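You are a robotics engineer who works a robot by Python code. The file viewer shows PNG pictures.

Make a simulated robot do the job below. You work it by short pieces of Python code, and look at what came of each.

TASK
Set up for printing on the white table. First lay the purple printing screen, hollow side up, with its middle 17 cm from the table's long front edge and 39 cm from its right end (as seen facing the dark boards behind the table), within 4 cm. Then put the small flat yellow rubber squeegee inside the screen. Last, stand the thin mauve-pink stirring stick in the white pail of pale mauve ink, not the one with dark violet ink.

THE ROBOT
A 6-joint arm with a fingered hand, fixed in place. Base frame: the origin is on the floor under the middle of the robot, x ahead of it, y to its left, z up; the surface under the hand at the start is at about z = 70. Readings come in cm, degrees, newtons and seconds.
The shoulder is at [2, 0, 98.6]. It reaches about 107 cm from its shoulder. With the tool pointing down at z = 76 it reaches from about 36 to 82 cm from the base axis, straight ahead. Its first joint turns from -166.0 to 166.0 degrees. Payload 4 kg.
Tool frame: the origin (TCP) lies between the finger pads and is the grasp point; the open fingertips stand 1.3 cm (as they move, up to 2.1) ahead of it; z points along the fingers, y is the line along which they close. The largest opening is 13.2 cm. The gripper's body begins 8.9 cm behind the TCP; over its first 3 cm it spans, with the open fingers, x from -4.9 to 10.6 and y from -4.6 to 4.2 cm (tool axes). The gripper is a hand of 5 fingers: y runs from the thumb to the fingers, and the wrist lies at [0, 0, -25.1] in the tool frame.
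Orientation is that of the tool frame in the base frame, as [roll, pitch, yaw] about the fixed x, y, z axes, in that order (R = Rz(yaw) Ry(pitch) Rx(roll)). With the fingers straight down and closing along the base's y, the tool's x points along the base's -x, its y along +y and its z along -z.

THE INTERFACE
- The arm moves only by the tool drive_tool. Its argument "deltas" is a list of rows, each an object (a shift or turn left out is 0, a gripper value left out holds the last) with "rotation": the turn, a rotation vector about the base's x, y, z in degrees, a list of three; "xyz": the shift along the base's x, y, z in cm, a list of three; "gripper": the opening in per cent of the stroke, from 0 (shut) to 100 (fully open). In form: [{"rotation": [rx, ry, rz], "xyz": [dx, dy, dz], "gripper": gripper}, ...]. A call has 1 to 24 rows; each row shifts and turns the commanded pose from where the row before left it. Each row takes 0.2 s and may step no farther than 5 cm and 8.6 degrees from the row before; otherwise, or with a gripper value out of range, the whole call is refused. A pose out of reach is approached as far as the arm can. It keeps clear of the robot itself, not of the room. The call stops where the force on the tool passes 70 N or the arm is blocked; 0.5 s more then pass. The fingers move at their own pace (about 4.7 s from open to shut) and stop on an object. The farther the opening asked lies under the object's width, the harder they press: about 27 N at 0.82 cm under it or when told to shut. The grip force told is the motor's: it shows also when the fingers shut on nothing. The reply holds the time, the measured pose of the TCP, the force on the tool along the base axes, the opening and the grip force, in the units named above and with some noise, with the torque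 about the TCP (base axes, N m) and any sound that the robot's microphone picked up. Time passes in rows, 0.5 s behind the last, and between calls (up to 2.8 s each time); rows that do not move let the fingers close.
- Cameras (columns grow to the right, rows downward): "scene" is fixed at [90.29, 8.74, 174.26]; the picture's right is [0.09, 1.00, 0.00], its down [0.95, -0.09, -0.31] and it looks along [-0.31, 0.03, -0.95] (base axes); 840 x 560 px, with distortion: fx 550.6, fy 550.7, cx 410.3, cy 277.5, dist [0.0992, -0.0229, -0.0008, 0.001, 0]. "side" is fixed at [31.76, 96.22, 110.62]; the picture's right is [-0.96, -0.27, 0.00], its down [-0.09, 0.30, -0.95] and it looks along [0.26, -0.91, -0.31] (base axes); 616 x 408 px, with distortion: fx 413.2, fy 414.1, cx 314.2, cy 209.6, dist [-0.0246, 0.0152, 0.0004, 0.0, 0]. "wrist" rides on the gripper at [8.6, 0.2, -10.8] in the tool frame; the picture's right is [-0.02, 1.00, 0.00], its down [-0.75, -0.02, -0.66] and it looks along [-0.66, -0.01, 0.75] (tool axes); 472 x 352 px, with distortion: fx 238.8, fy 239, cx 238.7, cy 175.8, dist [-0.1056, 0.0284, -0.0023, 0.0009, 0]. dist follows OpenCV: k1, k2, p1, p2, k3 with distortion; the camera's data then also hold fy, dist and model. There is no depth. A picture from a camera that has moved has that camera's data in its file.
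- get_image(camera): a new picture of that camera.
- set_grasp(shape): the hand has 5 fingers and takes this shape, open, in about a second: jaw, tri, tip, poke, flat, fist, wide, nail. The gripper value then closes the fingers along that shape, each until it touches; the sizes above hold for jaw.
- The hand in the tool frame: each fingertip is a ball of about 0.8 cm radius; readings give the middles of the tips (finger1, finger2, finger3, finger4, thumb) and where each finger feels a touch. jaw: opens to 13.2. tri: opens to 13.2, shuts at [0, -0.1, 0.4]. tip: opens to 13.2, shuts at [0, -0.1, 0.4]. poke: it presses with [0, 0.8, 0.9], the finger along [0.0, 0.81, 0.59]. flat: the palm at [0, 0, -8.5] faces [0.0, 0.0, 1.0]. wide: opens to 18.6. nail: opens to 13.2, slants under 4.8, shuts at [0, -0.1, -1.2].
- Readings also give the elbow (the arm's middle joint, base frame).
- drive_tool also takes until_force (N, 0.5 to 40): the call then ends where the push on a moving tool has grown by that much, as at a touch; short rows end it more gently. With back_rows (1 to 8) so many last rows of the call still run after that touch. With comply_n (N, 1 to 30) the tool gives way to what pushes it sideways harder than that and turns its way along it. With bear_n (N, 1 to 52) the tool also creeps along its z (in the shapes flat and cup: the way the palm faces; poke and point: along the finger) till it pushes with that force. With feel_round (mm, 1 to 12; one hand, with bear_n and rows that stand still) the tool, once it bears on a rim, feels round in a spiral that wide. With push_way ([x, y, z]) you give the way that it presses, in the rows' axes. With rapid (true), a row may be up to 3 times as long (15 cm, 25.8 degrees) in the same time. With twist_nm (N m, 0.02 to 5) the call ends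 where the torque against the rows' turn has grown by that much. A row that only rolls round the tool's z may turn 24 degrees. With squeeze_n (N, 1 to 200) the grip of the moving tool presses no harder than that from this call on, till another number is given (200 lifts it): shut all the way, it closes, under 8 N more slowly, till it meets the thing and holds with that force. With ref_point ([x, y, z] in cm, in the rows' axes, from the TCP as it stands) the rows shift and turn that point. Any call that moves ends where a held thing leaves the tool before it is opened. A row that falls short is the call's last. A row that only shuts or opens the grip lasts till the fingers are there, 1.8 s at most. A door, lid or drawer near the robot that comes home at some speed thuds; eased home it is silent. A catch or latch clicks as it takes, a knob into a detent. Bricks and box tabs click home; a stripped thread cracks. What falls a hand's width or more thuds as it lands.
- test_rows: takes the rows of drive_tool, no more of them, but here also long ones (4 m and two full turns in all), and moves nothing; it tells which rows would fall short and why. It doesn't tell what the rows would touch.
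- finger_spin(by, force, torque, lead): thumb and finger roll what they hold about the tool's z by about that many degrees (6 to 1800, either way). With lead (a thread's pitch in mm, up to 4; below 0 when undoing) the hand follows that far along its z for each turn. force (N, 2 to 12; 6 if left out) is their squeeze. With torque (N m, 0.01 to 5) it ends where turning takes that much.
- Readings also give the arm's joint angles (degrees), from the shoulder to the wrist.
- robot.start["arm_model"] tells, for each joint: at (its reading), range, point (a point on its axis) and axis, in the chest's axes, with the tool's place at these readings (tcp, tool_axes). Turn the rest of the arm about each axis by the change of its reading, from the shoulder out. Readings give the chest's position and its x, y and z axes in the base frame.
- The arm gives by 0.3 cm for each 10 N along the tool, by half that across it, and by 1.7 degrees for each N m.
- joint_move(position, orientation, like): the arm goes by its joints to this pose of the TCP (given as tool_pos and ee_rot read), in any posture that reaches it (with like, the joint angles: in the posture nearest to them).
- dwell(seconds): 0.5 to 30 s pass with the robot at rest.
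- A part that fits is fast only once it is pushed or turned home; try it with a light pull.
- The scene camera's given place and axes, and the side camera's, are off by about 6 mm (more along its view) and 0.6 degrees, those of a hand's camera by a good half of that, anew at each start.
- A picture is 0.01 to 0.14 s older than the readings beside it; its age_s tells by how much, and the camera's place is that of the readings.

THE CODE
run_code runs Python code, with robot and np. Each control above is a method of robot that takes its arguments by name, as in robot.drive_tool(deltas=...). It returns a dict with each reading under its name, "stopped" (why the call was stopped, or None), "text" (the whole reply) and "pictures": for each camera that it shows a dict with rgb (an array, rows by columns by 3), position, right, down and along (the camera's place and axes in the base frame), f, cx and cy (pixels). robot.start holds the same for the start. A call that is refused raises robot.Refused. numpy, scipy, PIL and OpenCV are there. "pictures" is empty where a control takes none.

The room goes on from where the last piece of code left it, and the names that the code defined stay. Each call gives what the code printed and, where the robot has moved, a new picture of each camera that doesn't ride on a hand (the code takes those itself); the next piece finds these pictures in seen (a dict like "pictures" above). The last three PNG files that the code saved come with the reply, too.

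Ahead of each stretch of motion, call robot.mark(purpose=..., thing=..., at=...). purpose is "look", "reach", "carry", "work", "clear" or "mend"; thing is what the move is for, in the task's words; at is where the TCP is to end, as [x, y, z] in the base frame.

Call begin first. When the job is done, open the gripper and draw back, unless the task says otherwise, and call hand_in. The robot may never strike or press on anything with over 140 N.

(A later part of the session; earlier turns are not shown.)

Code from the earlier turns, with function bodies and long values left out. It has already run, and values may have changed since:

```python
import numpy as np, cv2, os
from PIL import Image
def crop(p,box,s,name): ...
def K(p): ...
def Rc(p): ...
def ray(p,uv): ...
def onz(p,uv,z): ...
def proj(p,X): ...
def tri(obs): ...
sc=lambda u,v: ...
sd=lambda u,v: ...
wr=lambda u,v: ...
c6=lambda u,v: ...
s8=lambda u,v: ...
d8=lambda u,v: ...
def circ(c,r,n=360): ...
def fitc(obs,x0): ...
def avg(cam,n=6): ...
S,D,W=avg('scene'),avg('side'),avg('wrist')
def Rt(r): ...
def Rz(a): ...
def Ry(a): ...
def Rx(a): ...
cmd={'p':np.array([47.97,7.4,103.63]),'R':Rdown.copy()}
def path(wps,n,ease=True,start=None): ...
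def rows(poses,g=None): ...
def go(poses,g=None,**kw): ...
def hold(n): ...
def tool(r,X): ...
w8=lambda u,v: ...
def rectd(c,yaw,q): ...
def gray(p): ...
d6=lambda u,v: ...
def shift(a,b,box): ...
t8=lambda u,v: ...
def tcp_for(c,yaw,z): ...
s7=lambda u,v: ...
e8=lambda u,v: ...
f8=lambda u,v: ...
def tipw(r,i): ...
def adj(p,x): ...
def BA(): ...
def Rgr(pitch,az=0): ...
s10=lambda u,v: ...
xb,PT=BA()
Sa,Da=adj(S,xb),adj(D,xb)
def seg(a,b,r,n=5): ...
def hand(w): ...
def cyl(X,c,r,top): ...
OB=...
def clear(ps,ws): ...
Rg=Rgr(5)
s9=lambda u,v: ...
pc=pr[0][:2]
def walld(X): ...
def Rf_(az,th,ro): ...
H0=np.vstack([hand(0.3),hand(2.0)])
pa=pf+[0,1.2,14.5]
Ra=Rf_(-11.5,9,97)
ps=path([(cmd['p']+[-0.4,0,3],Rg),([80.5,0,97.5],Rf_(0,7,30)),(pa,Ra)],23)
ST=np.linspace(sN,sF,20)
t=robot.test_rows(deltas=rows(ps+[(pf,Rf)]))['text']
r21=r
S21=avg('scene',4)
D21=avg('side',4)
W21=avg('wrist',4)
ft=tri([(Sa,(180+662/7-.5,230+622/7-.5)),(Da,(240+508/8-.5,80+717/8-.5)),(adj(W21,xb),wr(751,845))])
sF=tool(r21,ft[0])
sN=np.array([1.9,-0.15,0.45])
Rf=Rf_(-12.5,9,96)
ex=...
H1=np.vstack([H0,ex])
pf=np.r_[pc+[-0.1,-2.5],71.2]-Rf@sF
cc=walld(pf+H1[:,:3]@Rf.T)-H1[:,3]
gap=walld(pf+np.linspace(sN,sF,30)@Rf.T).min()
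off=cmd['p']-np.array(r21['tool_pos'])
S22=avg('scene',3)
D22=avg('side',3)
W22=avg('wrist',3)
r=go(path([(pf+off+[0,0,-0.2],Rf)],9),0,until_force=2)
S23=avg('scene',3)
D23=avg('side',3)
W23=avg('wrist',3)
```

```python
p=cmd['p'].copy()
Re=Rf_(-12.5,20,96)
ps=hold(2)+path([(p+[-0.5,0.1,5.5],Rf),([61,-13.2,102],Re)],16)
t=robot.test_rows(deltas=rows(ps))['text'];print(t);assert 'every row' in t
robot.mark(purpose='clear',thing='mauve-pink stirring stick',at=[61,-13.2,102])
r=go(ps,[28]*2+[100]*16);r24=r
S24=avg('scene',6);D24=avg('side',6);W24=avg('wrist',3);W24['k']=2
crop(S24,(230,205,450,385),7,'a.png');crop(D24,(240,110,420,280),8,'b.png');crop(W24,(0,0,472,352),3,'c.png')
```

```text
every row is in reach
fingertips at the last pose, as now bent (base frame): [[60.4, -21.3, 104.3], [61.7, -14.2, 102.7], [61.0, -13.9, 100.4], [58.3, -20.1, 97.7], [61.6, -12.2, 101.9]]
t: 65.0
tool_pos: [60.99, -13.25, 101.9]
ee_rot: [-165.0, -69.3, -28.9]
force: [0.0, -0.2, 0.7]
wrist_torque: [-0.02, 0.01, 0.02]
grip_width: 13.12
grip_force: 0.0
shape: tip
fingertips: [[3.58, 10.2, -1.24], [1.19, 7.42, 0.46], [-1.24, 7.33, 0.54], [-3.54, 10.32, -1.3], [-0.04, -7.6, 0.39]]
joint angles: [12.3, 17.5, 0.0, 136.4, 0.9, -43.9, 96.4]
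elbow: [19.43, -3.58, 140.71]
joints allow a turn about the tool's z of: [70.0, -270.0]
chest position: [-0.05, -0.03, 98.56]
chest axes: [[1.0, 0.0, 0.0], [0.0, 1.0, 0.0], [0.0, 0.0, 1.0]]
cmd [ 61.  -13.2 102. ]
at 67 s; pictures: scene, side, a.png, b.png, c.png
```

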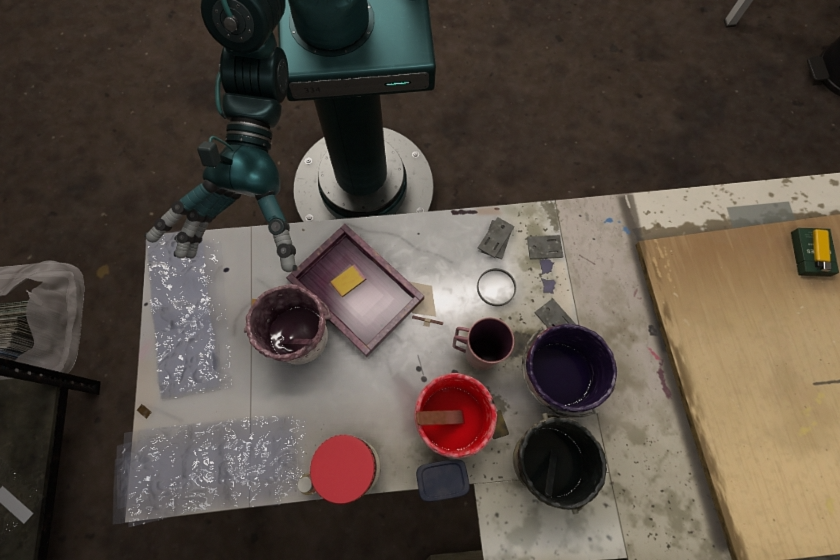

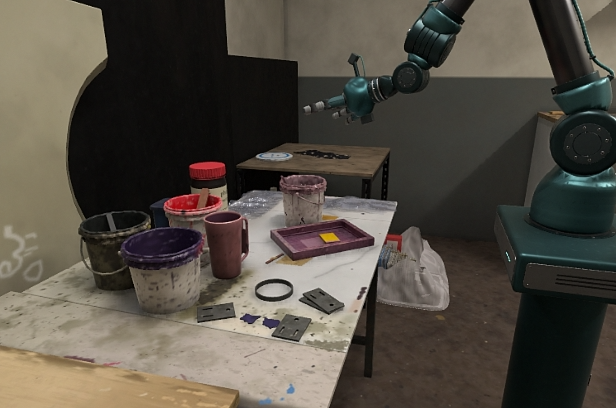

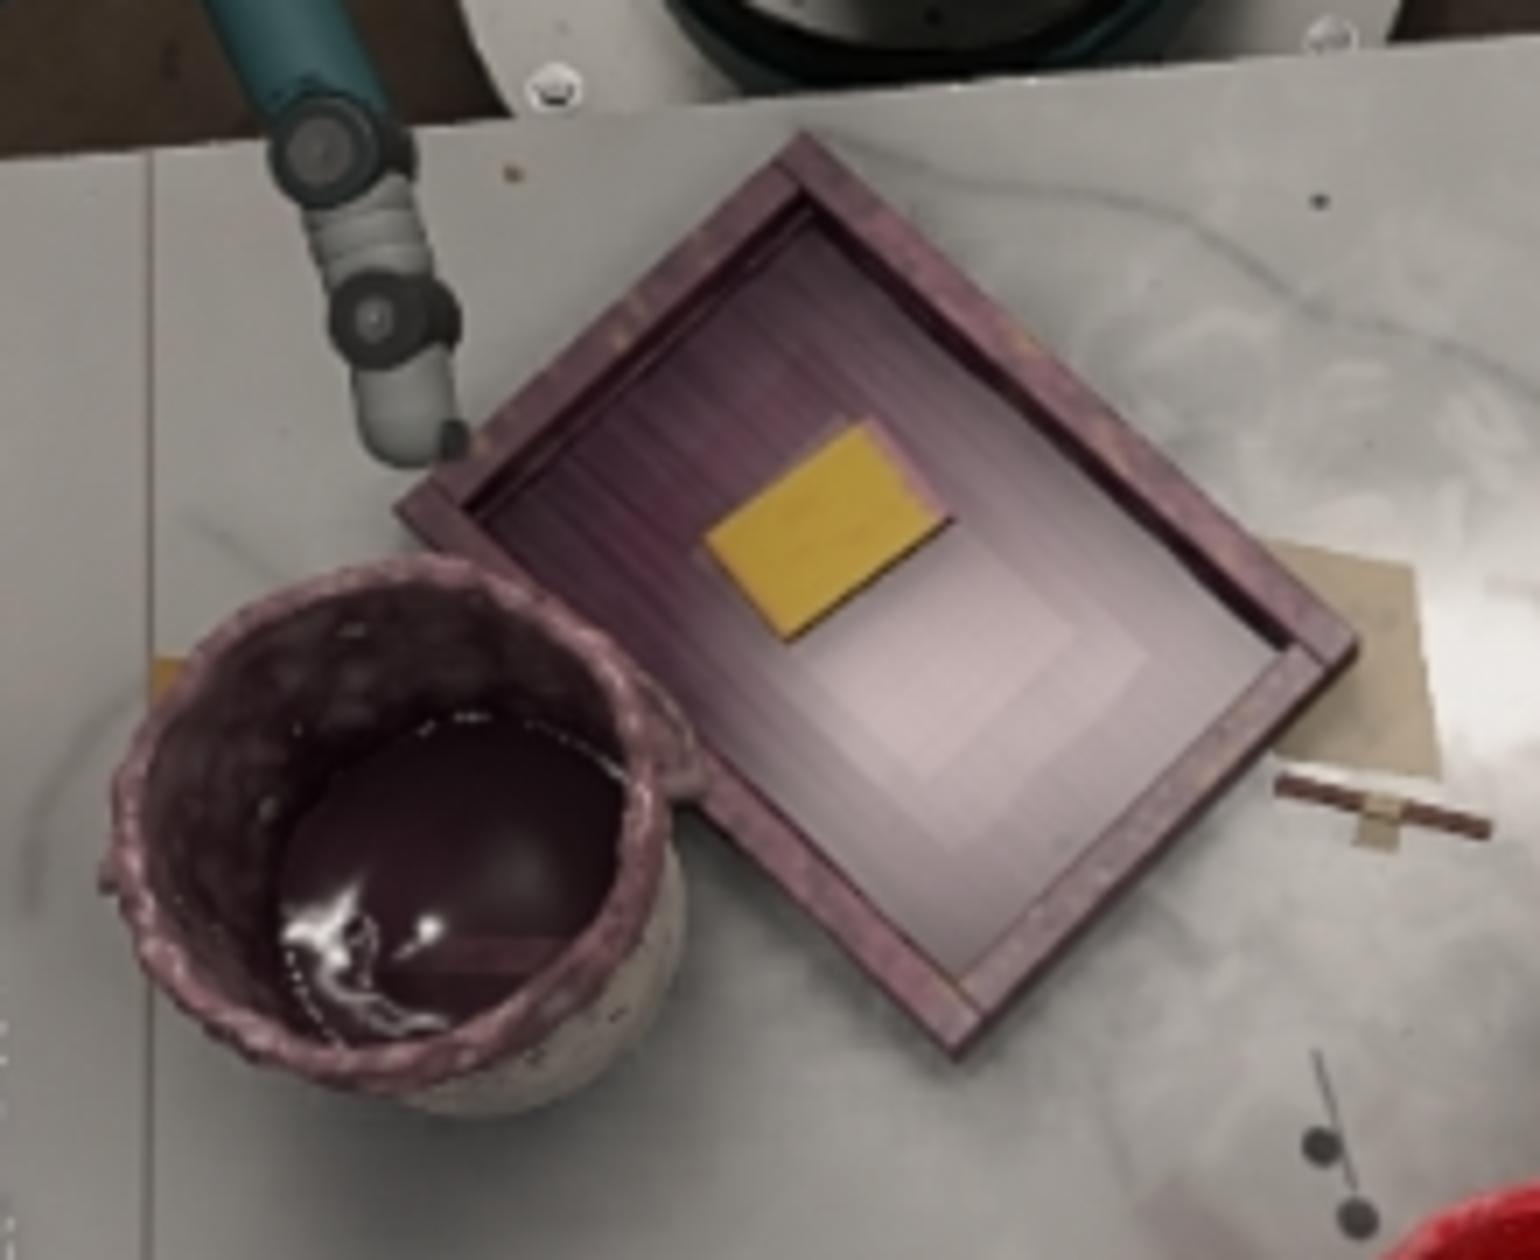

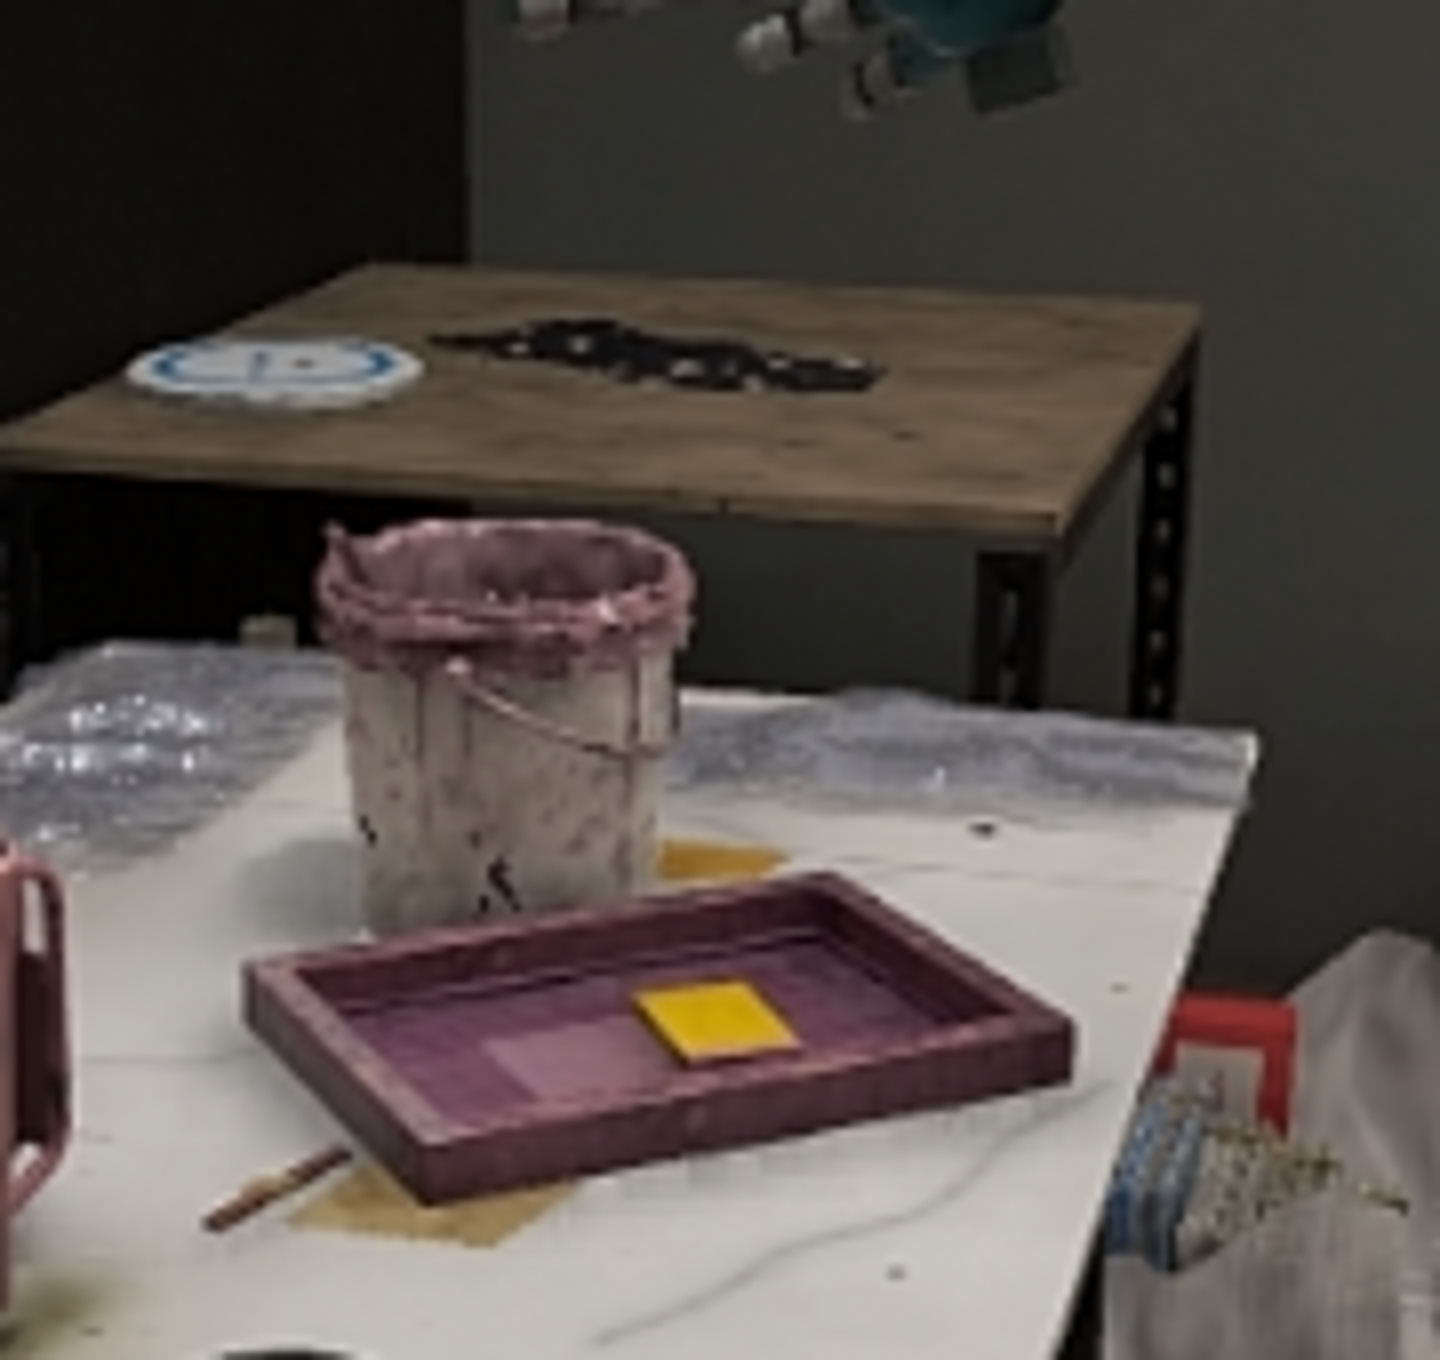

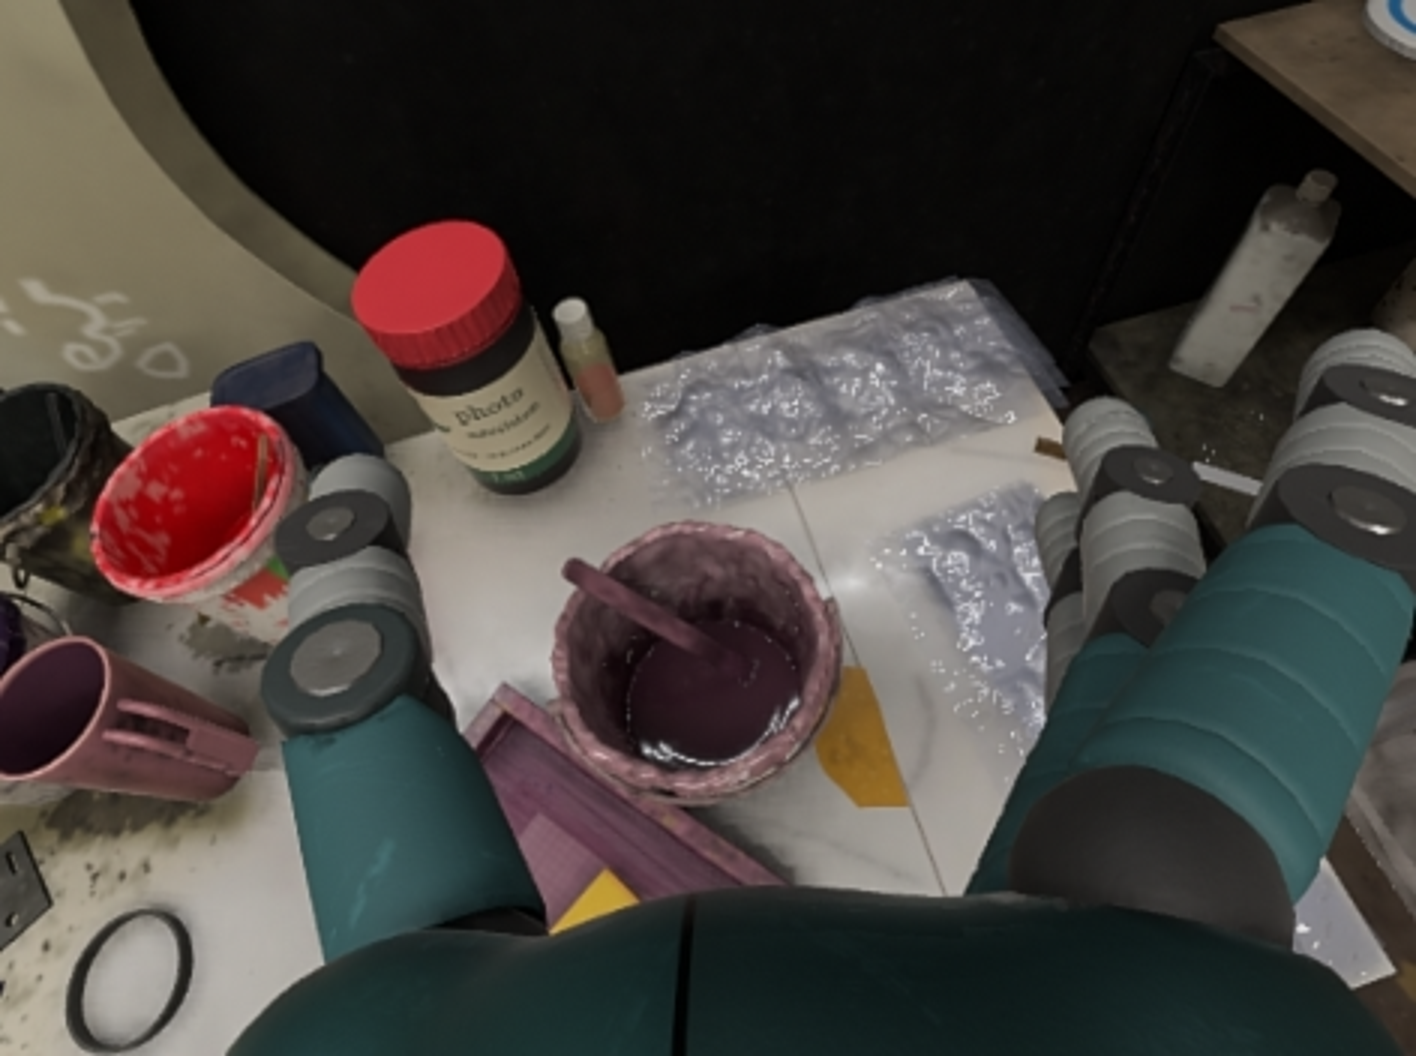

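```python
W25=avg('wrist',6);W25['k']=2
r=robot.dwell(seconds=2);print(r['t'])
S26=avg('scene',6);D26=avg('side',6);W26=avg('wrist',6);W26['k']=2
im=np.hstack([w['rgb'][160:280,170:290] for w in (W24,W25,W26)]).astype(float);im=(255*(im/255)**0.65).astype(np.uint8)
Image.fromarray(im).resize((1800,600),Image.BICUBIC).save('a.png')
print(shift(W25,W26,(182,180,205,200)))
top=tri([(adj(W24,xb),wr(567,567)),(Da,(240+331/8-.5,110+522/8-.5))]);print('top',top)
a=(255*(S26['rgb'][275:375,235:345]/255)**0.65).astype(np.uint8);b=(255*(D26['rgb'][150:250,250:360]/255)**0.65).astype(np.uint8)
Image.fromarray(np.hstack([a,b])).resize((1760,800),Image.BICUBIC).save('b.png')
d=np.abs(S26['rgb'].astype(float)-S['rgb']).sum(2);Image.fromarray(np.clip(d*2,0,255).astype(np.uint8)).resize((1680,1120)).save('c.png')
```

```text
68.6
(array([-0.  , -0.01], dtype=float32), 1.0)
top (array([70.56, -6.44, 84.97]), [0.09, 0.09])
at 69 s; pictures: scene, side, a.png, b.png, c.png
```

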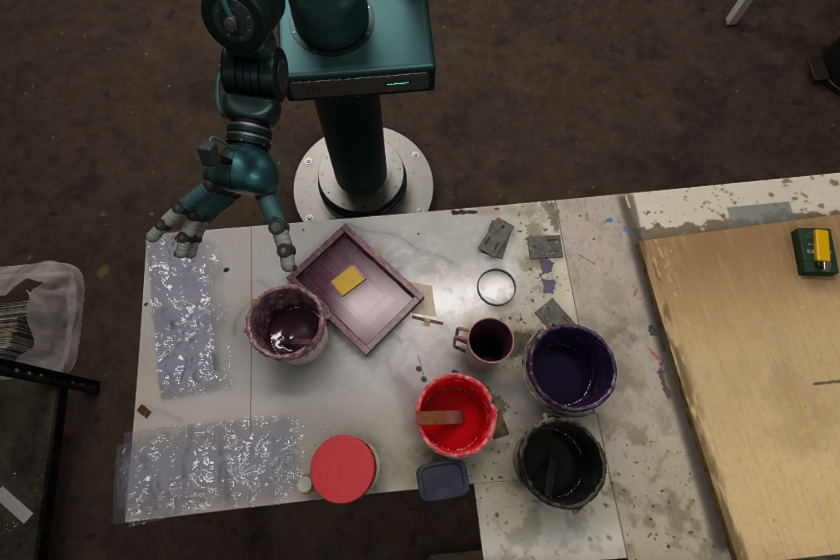

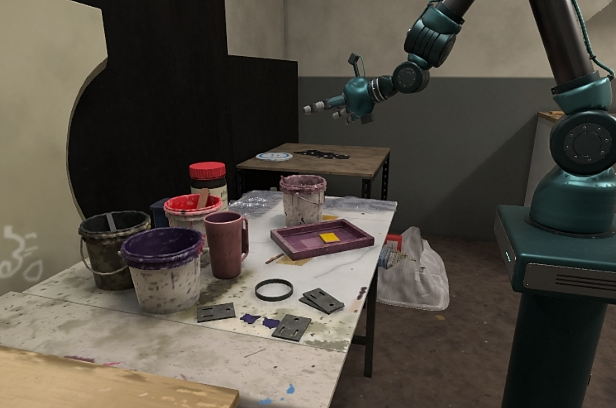

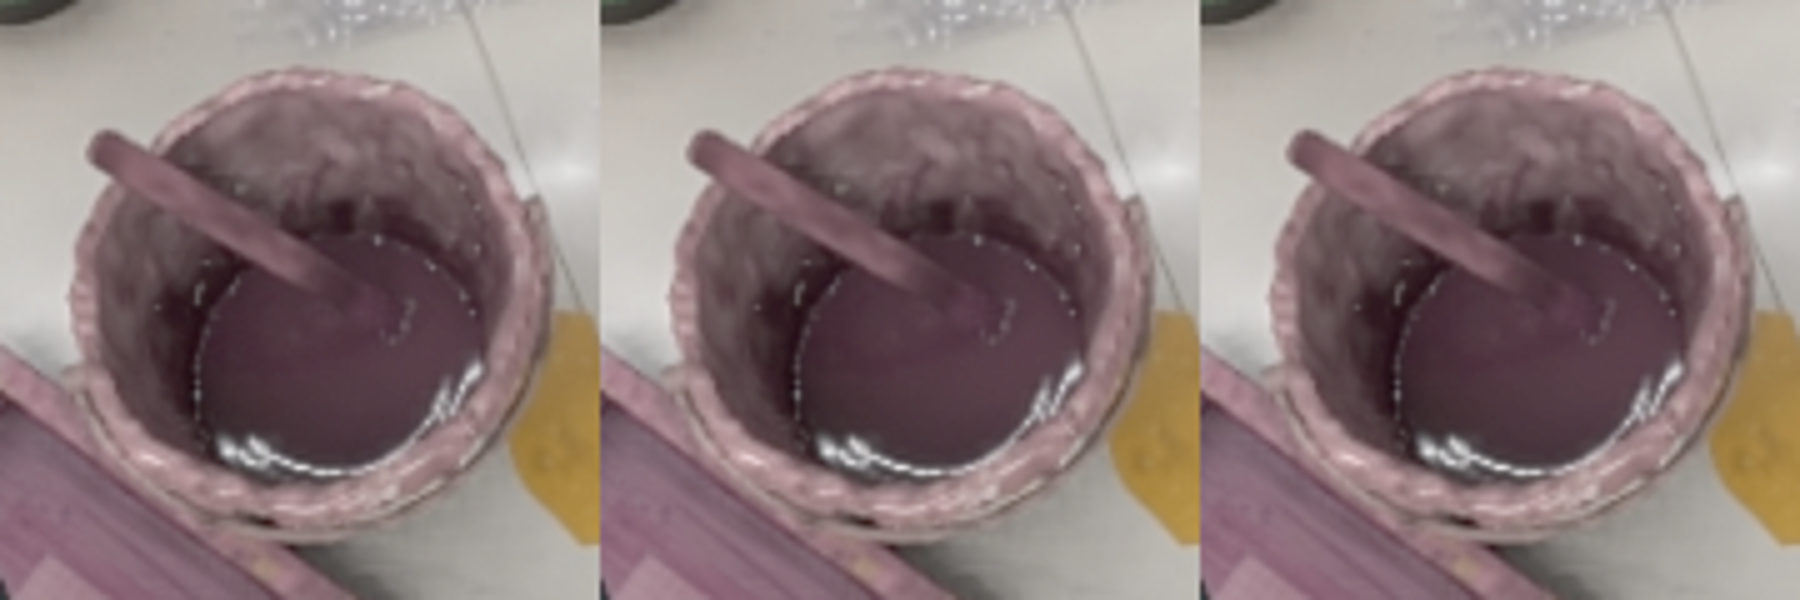

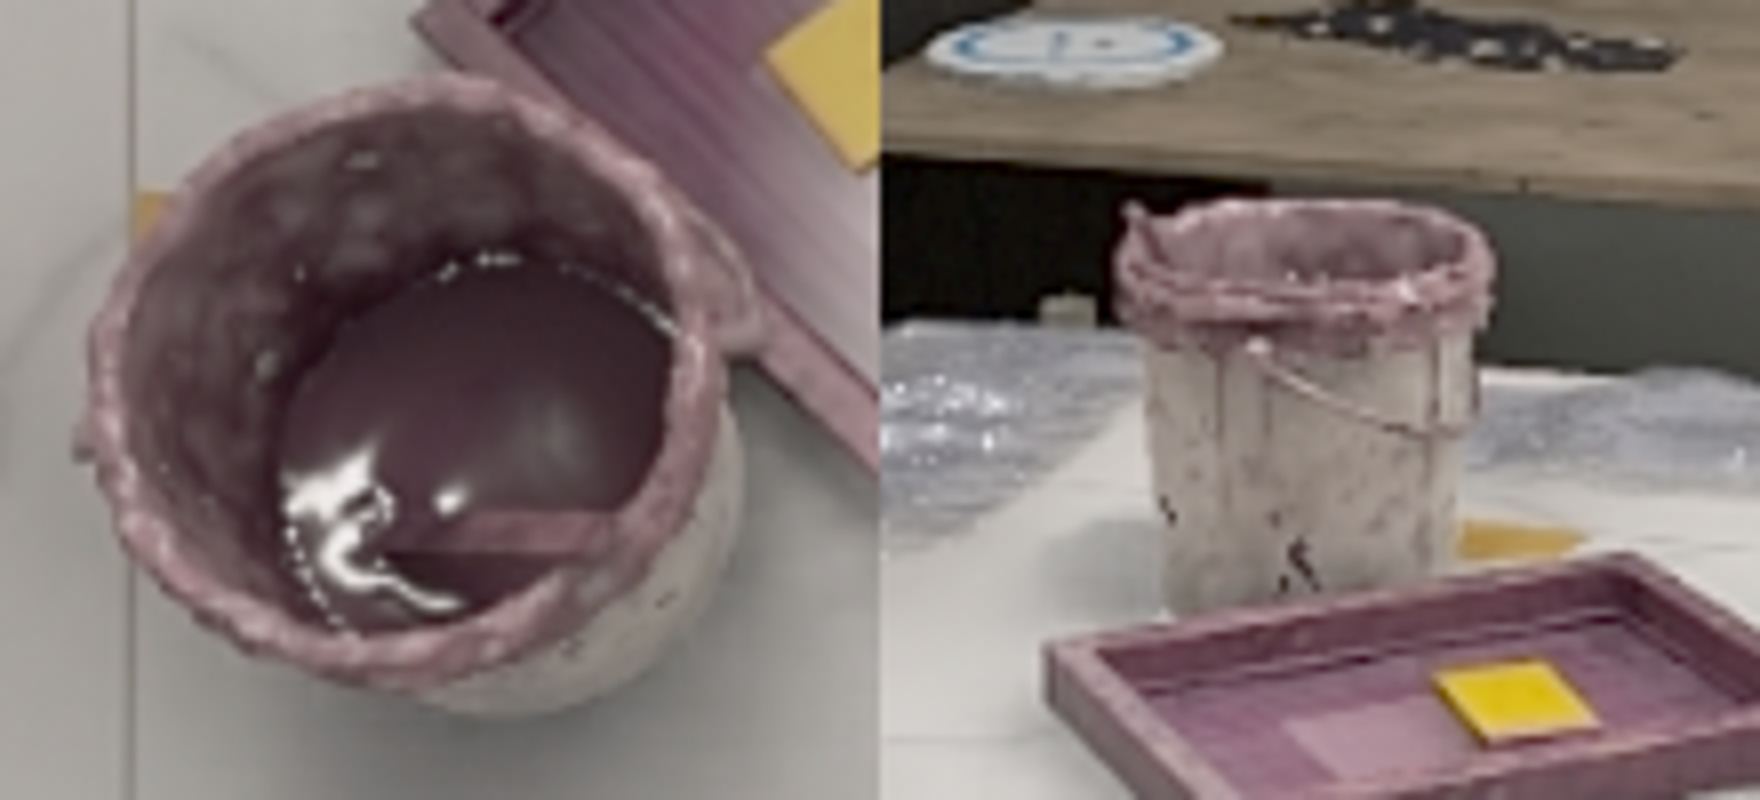

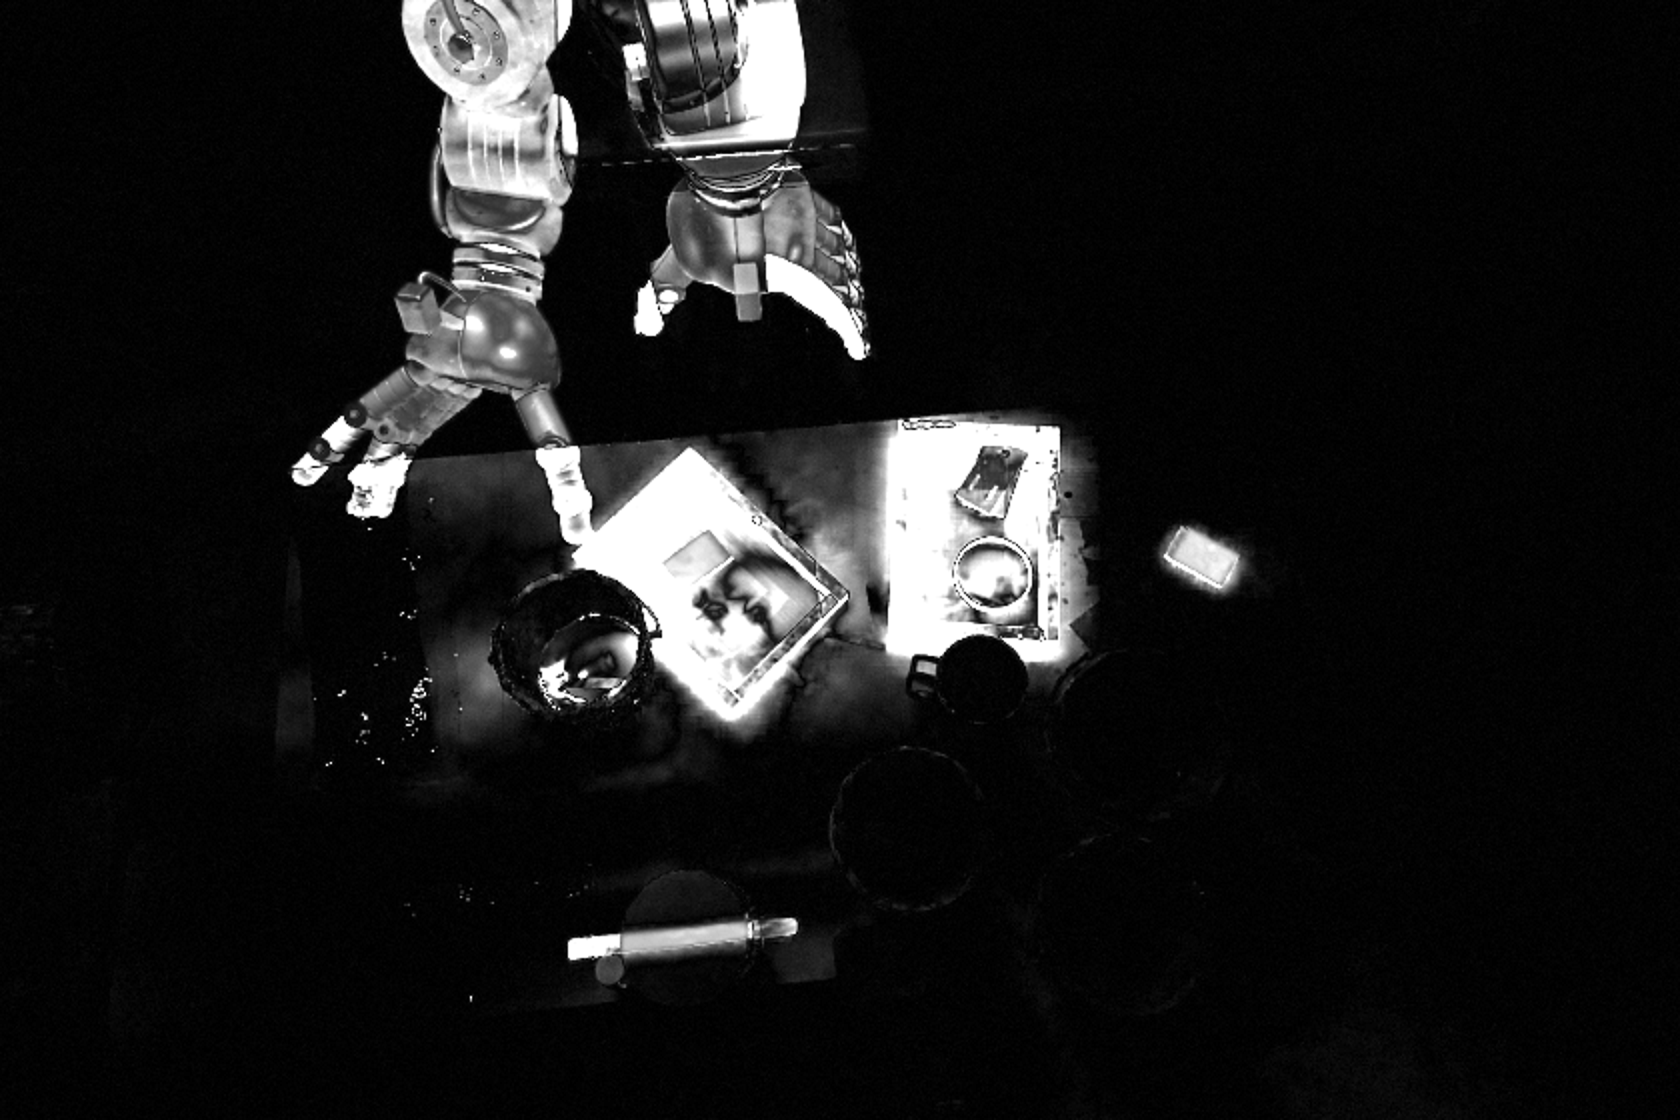

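Request:
hand_in()

```text
Handed in.
```

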